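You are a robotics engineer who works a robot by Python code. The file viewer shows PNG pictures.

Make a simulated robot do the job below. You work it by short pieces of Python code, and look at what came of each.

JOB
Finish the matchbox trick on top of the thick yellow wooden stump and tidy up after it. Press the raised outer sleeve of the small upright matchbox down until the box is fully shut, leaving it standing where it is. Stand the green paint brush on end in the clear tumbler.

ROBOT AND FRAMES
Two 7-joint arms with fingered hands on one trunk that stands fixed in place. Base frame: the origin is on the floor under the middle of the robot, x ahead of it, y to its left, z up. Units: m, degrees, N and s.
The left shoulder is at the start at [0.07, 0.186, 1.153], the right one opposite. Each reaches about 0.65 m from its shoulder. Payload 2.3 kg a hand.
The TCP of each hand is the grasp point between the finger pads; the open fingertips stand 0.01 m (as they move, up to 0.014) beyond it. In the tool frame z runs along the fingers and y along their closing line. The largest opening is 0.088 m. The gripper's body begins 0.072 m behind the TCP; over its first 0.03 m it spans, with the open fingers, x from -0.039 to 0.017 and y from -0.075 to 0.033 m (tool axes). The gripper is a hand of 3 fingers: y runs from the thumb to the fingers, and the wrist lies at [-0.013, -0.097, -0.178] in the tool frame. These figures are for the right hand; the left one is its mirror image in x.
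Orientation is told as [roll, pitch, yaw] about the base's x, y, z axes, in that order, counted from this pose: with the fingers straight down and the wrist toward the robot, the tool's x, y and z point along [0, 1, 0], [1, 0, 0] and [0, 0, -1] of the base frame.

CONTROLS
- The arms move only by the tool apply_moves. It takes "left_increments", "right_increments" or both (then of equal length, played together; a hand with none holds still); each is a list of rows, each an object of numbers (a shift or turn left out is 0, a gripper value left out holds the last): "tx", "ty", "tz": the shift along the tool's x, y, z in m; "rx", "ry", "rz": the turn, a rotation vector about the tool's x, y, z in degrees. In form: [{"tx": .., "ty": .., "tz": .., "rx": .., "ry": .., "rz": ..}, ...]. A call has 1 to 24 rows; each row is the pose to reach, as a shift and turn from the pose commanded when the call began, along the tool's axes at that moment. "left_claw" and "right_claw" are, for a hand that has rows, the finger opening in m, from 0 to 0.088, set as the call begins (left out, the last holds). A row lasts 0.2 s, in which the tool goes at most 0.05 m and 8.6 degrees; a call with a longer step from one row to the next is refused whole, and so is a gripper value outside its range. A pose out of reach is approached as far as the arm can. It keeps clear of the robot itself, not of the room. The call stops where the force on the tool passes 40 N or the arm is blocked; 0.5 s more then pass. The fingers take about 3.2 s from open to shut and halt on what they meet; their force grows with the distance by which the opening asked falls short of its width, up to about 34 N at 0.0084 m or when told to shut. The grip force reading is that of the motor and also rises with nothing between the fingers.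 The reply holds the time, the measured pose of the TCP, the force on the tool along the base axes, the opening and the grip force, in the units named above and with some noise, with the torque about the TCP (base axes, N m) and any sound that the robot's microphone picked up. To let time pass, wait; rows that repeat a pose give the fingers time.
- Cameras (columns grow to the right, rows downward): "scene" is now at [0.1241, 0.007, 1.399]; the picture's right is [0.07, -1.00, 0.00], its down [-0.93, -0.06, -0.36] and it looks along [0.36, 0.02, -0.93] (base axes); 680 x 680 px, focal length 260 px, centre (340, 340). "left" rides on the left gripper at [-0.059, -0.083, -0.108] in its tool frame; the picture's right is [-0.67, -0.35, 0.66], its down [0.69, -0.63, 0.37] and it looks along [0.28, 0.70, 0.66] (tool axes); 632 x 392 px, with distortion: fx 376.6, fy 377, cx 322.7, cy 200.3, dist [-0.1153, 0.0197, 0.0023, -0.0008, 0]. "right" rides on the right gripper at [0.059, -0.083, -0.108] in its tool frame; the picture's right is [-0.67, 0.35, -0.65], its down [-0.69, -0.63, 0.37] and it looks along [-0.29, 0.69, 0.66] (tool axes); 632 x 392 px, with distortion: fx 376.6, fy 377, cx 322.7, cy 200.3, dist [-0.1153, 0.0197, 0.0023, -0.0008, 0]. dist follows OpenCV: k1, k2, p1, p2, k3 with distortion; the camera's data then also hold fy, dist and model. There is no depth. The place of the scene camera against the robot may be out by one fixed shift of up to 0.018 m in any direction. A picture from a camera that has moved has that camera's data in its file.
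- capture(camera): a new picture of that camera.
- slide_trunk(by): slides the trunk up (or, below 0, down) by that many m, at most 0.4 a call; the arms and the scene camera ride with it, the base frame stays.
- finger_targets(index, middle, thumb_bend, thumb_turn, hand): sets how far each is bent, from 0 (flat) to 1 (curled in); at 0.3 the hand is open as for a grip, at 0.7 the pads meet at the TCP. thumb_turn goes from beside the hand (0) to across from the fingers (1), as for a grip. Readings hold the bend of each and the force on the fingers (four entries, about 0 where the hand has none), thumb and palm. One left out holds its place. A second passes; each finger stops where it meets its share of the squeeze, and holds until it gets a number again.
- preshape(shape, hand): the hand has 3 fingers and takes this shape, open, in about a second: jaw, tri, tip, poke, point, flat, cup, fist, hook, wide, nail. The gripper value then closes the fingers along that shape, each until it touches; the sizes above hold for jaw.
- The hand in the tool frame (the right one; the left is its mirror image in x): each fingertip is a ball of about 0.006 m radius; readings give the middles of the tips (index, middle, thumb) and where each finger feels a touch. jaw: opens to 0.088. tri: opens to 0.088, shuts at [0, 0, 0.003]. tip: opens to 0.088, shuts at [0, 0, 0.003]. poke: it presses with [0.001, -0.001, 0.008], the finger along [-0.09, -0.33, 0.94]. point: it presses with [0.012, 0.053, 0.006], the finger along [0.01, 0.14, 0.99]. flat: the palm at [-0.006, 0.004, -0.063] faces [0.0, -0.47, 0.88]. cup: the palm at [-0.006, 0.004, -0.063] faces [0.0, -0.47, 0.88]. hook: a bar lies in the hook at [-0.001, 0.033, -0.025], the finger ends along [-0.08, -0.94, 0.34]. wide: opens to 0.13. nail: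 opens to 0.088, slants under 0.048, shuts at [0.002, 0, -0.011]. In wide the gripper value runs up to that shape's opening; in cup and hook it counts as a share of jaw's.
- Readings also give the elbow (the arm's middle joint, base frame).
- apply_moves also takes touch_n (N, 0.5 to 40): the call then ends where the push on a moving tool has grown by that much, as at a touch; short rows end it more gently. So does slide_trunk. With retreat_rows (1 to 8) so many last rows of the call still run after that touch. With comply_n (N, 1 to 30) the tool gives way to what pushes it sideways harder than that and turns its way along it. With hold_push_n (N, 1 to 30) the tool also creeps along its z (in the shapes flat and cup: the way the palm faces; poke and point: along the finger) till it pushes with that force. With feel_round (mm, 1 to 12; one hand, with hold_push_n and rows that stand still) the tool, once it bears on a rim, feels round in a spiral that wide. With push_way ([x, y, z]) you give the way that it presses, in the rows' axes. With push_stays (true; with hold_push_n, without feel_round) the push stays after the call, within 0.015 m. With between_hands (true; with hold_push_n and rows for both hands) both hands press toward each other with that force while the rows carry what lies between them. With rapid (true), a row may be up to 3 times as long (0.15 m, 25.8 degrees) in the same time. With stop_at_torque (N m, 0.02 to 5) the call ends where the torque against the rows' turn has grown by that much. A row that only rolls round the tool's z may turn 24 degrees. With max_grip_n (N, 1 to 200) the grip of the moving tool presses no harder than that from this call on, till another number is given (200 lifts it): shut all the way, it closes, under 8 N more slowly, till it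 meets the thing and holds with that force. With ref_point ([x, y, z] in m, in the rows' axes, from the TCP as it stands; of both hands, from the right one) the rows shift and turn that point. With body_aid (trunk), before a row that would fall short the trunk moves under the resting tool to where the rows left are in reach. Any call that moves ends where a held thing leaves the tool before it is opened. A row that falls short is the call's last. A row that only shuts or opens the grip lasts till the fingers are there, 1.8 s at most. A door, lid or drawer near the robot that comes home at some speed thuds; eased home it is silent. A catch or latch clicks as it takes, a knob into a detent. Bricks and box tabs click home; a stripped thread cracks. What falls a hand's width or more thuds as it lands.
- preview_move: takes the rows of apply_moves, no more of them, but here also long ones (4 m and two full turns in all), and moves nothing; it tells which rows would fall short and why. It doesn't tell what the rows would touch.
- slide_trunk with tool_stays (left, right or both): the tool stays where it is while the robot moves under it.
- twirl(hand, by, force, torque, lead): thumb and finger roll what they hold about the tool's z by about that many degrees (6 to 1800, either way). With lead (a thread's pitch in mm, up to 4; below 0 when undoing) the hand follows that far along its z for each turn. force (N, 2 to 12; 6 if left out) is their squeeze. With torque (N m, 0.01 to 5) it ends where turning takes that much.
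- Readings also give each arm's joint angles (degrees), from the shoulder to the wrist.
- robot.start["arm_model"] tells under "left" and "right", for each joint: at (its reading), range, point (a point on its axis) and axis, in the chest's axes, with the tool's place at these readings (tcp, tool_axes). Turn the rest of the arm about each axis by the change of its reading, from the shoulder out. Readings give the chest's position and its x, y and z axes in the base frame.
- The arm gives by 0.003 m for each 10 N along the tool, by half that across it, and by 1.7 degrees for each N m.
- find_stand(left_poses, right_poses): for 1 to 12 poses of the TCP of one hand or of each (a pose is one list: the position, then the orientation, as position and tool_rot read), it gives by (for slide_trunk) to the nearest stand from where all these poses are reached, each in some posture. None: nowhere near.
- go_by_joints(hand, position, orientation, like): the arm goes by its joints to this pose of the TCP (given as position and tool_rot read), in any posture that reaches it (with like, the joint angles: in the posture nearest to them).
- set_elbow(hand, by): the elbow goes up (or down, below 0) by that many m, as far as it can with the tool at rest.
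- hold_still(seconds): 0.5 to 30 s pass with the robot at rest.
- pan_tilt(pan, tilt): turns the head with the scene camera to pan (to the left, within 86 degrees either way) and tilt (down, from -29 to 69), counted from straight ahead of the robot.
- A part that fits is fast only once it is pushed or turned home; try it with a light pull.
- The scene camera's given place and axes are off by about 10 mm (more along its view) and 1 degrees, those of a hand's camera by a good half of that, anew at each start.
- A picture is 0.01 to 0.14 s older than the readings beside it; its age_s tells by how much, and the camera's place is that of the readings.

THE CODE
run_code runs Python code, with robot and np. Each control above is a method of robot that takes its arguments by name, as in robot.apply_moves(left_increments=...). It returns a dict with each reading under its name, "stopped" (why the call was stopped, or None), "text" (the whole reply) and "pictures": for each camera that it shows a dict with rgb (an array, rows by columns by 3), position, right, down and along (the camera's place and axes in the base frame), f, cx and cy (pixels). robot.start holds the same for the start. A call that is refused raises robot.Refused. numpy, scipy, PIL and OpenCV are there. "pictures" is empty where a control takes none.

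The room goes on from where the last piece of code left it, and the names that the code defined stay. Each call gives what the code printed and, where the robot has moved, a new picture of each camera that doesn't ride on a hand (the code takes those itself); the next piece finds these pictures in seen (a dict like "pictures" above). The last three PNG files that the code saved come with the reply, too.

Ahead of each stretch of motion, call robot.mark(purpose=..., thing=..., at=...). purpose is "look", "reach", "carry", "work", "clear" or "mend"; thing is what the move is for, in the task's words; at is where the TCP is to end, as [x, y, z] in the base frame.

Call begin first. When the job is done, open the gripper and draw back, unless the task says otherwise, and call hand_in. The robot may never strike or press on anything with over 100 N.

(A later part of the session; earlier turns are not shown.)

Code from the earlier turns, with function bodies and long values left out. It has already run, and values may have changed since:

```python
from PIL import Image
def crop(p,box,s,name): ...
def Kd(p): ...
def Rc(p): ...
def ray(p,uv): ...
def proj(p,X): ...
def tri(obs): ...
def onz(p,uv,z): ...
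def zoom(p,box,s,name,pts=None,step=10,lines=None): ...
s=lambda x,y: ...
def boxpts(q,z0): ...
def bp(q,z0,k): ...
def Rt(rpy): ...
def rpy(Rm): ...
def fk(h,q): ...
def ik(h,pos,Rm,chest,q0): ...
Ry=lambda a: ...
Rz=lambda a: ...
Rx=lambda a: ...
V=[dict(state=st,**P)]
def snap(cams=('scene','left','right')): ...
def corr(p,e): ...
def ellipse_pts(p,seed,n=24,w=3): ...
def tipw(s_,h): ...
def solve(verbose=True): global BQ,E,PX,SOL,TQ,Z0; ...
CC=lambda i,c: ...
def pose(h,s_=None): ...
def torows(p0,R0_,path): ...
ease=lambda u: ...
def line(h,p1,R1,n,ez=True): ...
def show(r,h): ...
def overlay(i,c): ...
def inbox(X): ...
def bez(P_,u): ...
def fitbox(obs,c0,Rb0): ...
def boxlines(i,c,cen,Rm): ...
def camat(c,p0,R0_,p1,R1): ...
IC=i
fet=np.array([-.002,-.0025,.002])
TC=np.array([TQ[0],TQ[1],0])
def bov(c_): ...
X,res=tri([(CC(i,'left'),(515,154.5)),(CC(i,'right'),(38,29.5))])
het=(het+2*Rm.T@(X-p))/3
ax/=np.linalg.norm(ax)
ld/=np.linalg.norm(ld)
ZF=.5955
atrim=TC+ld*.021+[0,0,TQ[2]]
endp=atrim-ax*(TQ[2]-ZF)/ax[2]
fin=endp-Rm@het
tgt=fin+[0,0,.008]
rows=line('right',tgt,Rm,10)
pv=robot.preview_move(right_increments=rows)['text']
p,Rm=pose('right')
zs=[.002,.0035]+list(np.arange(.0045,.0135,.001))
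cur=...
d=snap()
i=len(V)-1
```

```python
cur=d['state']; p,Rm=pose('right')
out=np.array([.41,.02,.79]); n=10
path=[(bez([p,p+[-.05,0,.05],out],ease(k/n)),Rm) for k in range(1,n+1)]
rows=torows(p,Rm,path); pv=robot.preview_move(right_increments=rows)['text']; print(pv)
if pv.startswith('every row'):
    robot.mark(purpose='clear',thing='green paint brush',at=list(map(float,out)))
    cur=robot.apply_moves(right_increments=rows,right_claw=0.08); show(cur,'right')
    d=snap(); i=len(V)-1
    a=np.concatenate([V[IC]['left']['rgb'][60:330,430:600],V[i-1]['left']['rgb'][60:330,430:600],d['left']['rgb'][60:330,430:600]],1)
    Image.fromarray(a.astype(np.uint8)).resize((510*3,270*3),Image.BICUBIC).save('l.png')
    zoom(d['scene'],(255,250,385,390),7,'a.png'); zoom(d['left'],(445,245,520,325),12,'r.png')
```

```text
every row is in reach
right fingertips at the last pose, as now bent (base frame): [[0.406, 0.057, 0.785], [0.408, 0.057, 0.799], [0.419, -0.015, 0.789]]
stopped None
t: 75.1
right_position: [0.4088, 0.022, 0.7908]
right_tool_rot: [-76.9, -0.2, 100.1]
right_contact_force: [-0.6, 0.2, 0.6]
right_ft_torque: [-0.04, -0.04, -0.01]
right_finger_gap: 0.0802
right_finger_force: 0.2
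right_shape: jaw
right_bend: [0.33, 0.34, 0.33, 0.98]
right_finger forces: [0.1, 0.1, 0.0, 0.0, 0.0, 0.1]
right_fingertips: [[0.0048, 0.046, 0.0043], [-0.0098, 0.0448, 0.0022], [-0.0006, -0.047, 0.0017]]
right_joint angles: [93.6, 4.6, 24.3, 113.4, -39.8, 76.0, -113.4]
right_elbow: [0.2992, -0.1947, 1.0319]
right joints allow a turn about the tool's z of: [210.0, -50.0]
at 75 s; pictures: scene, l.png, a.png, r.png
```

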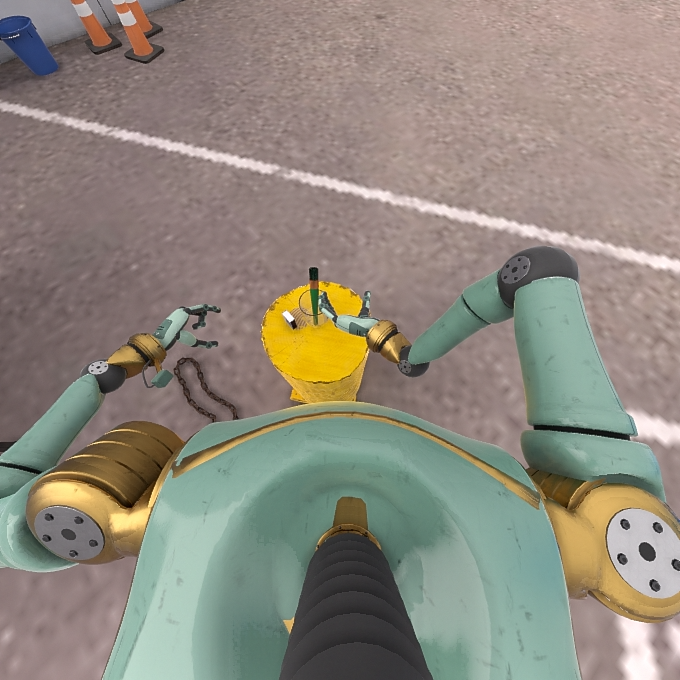

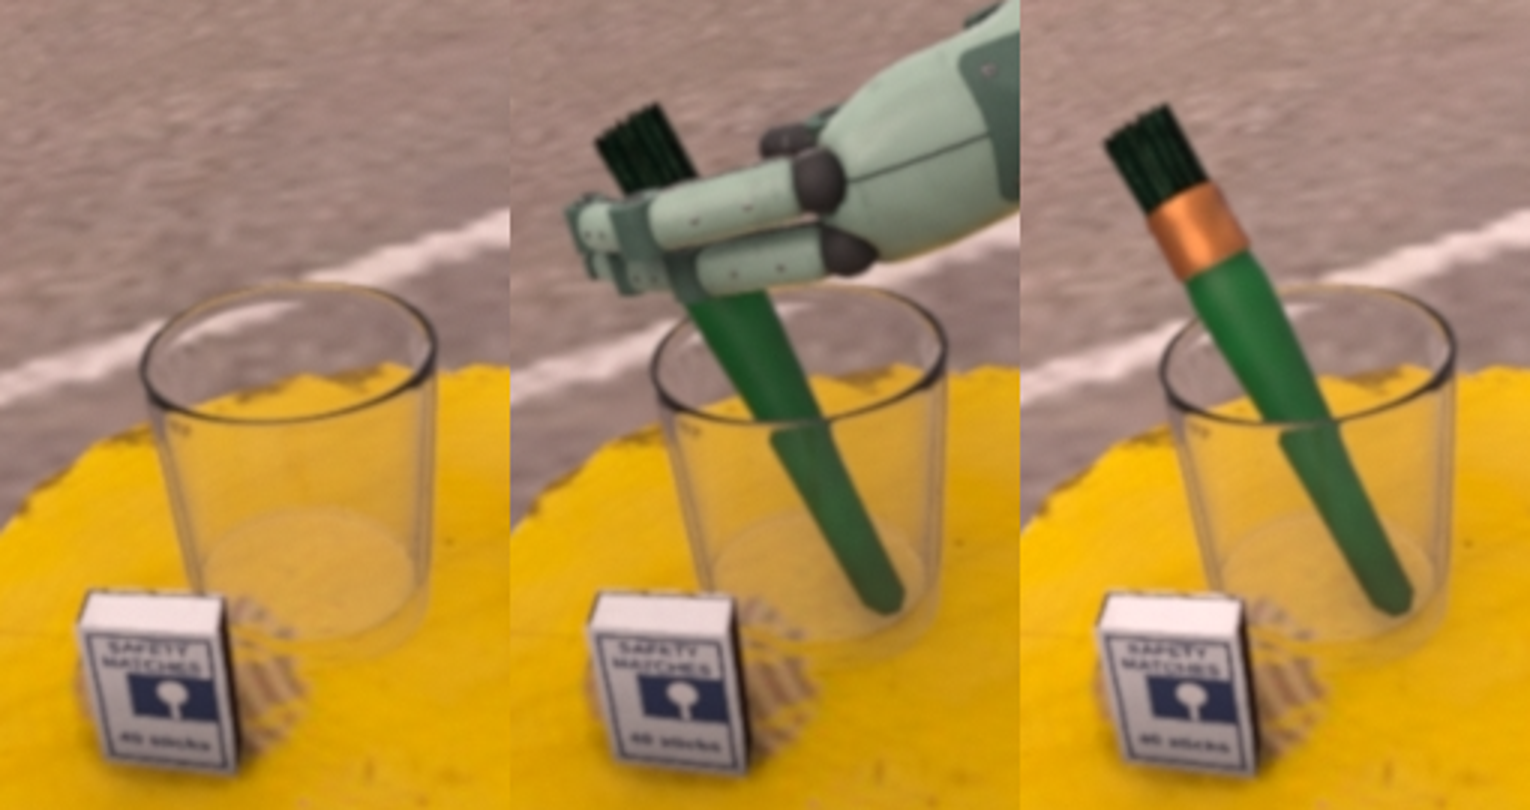

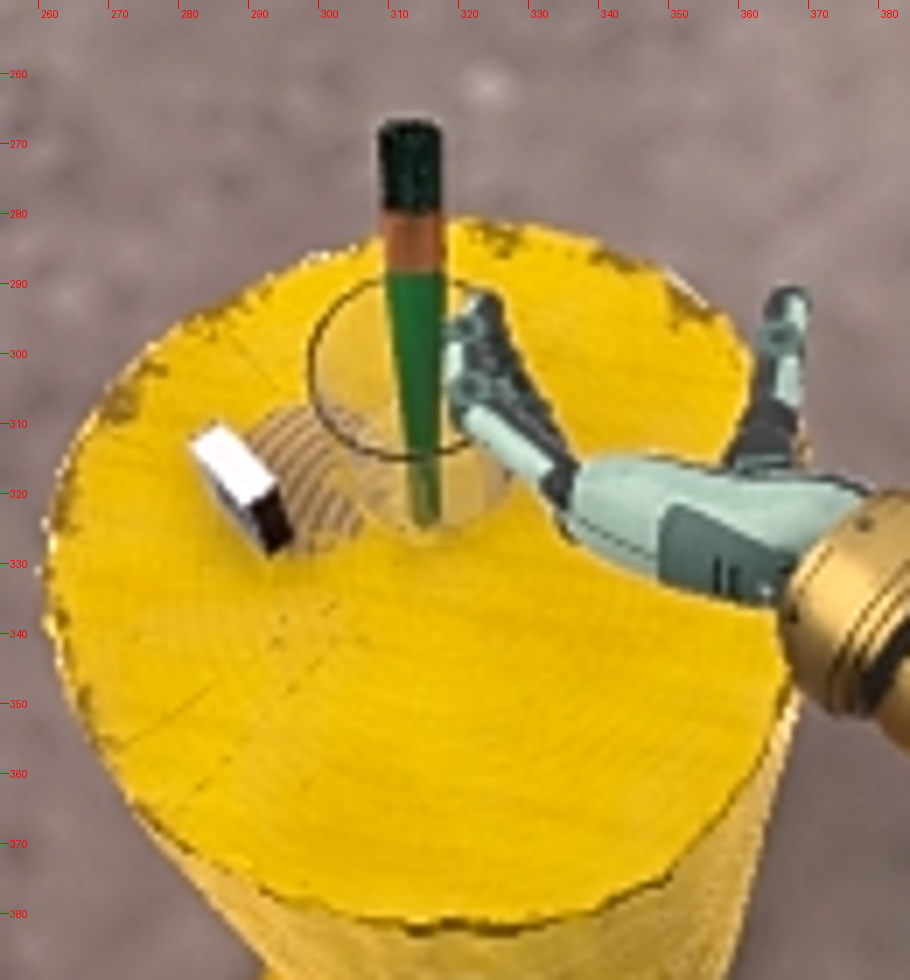

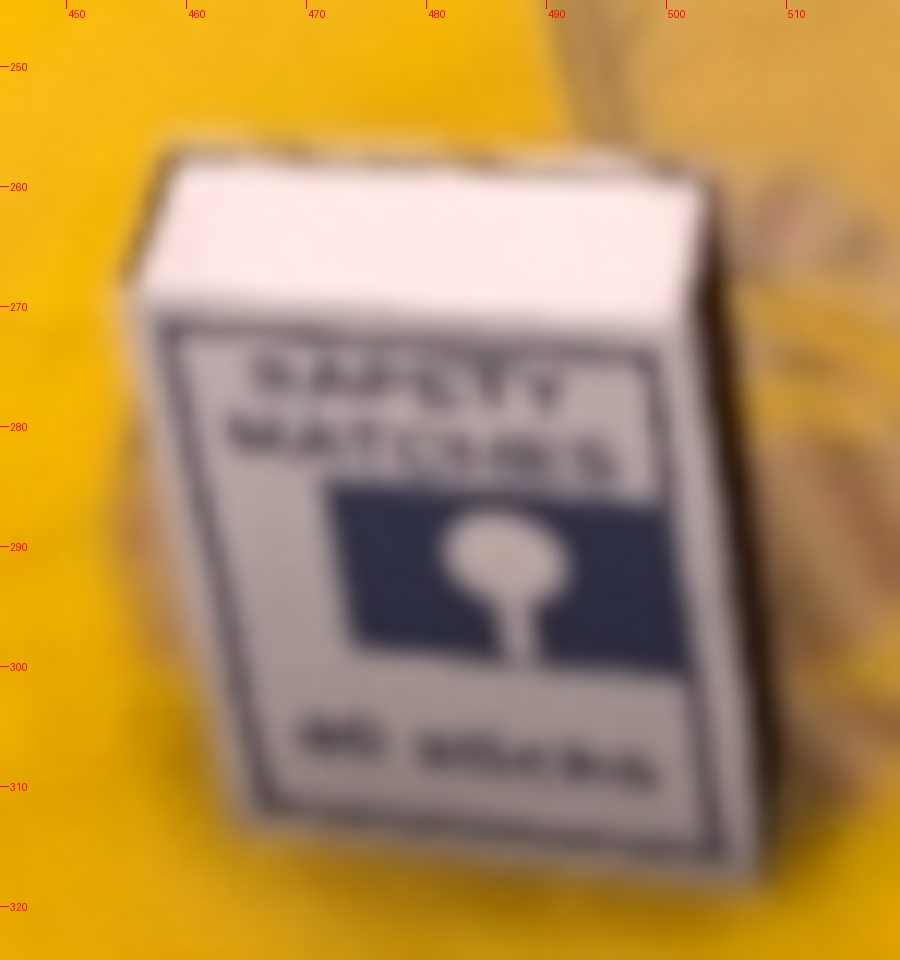

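```python
d0=d; r=robot.hold_still(seconds=1.5); d=snap()
def ferr(p,box):
    a=p['rgb'][box[1]:box[3],box[0]:box[2]].astype(float); m=(a.sum(2)<130); y,x=np.nonzero(m); return round(x.mean()+box[0],2),round(y.mean()+box[1],2),m.sum()
for dd in (d0,d): print(ferr(dd['left'],(440,80,510,140)),ferr(dd['scene'],(300,260,325,282)))
a=np.concatenate([d0['left']['rgb'][60:330,430:600],d['left']['rgb'][60:330,430:600]],1)
Image.fromarray(a.astype(np.uint8)).resize((340*3,270*3),Image.BICUBIC).save('l.png')
```

```text
(np.float64(474.59), np.float64(112.68), np.int64(626)) (np.float64(313.33), np.float64(273.51), np.int64(98))
(np.float64(474.96), np.float64(112.42), np.int64(636)) (np.float64(313.43), np.float64(273.33), np.int64(88))
at 77 s; pictures: scene, l.png
```

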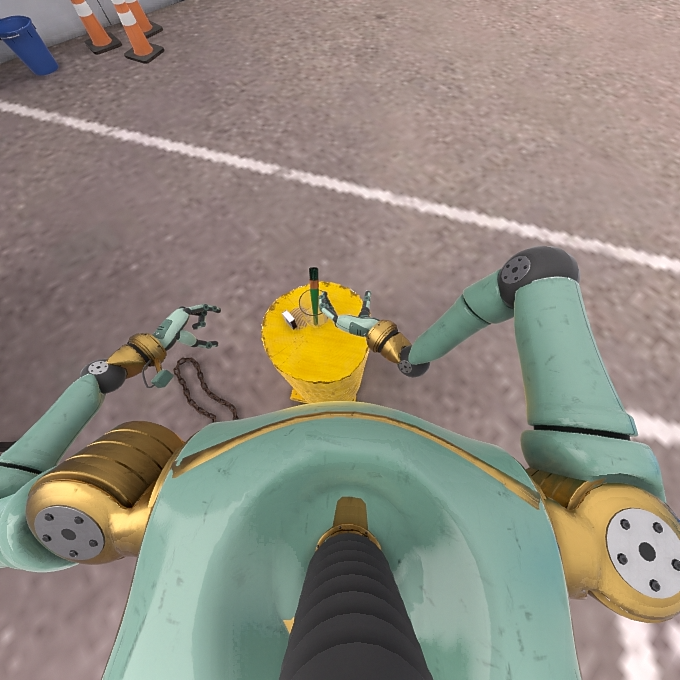

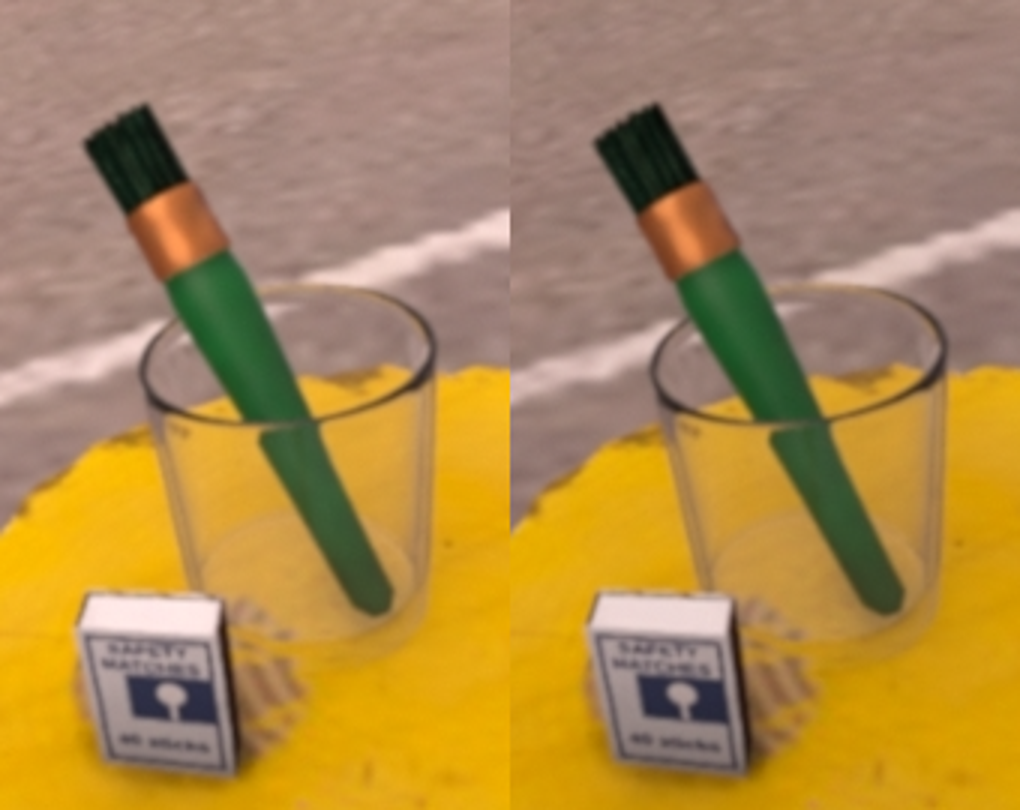

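Request:
hand_in()

```text
Handed in.
```

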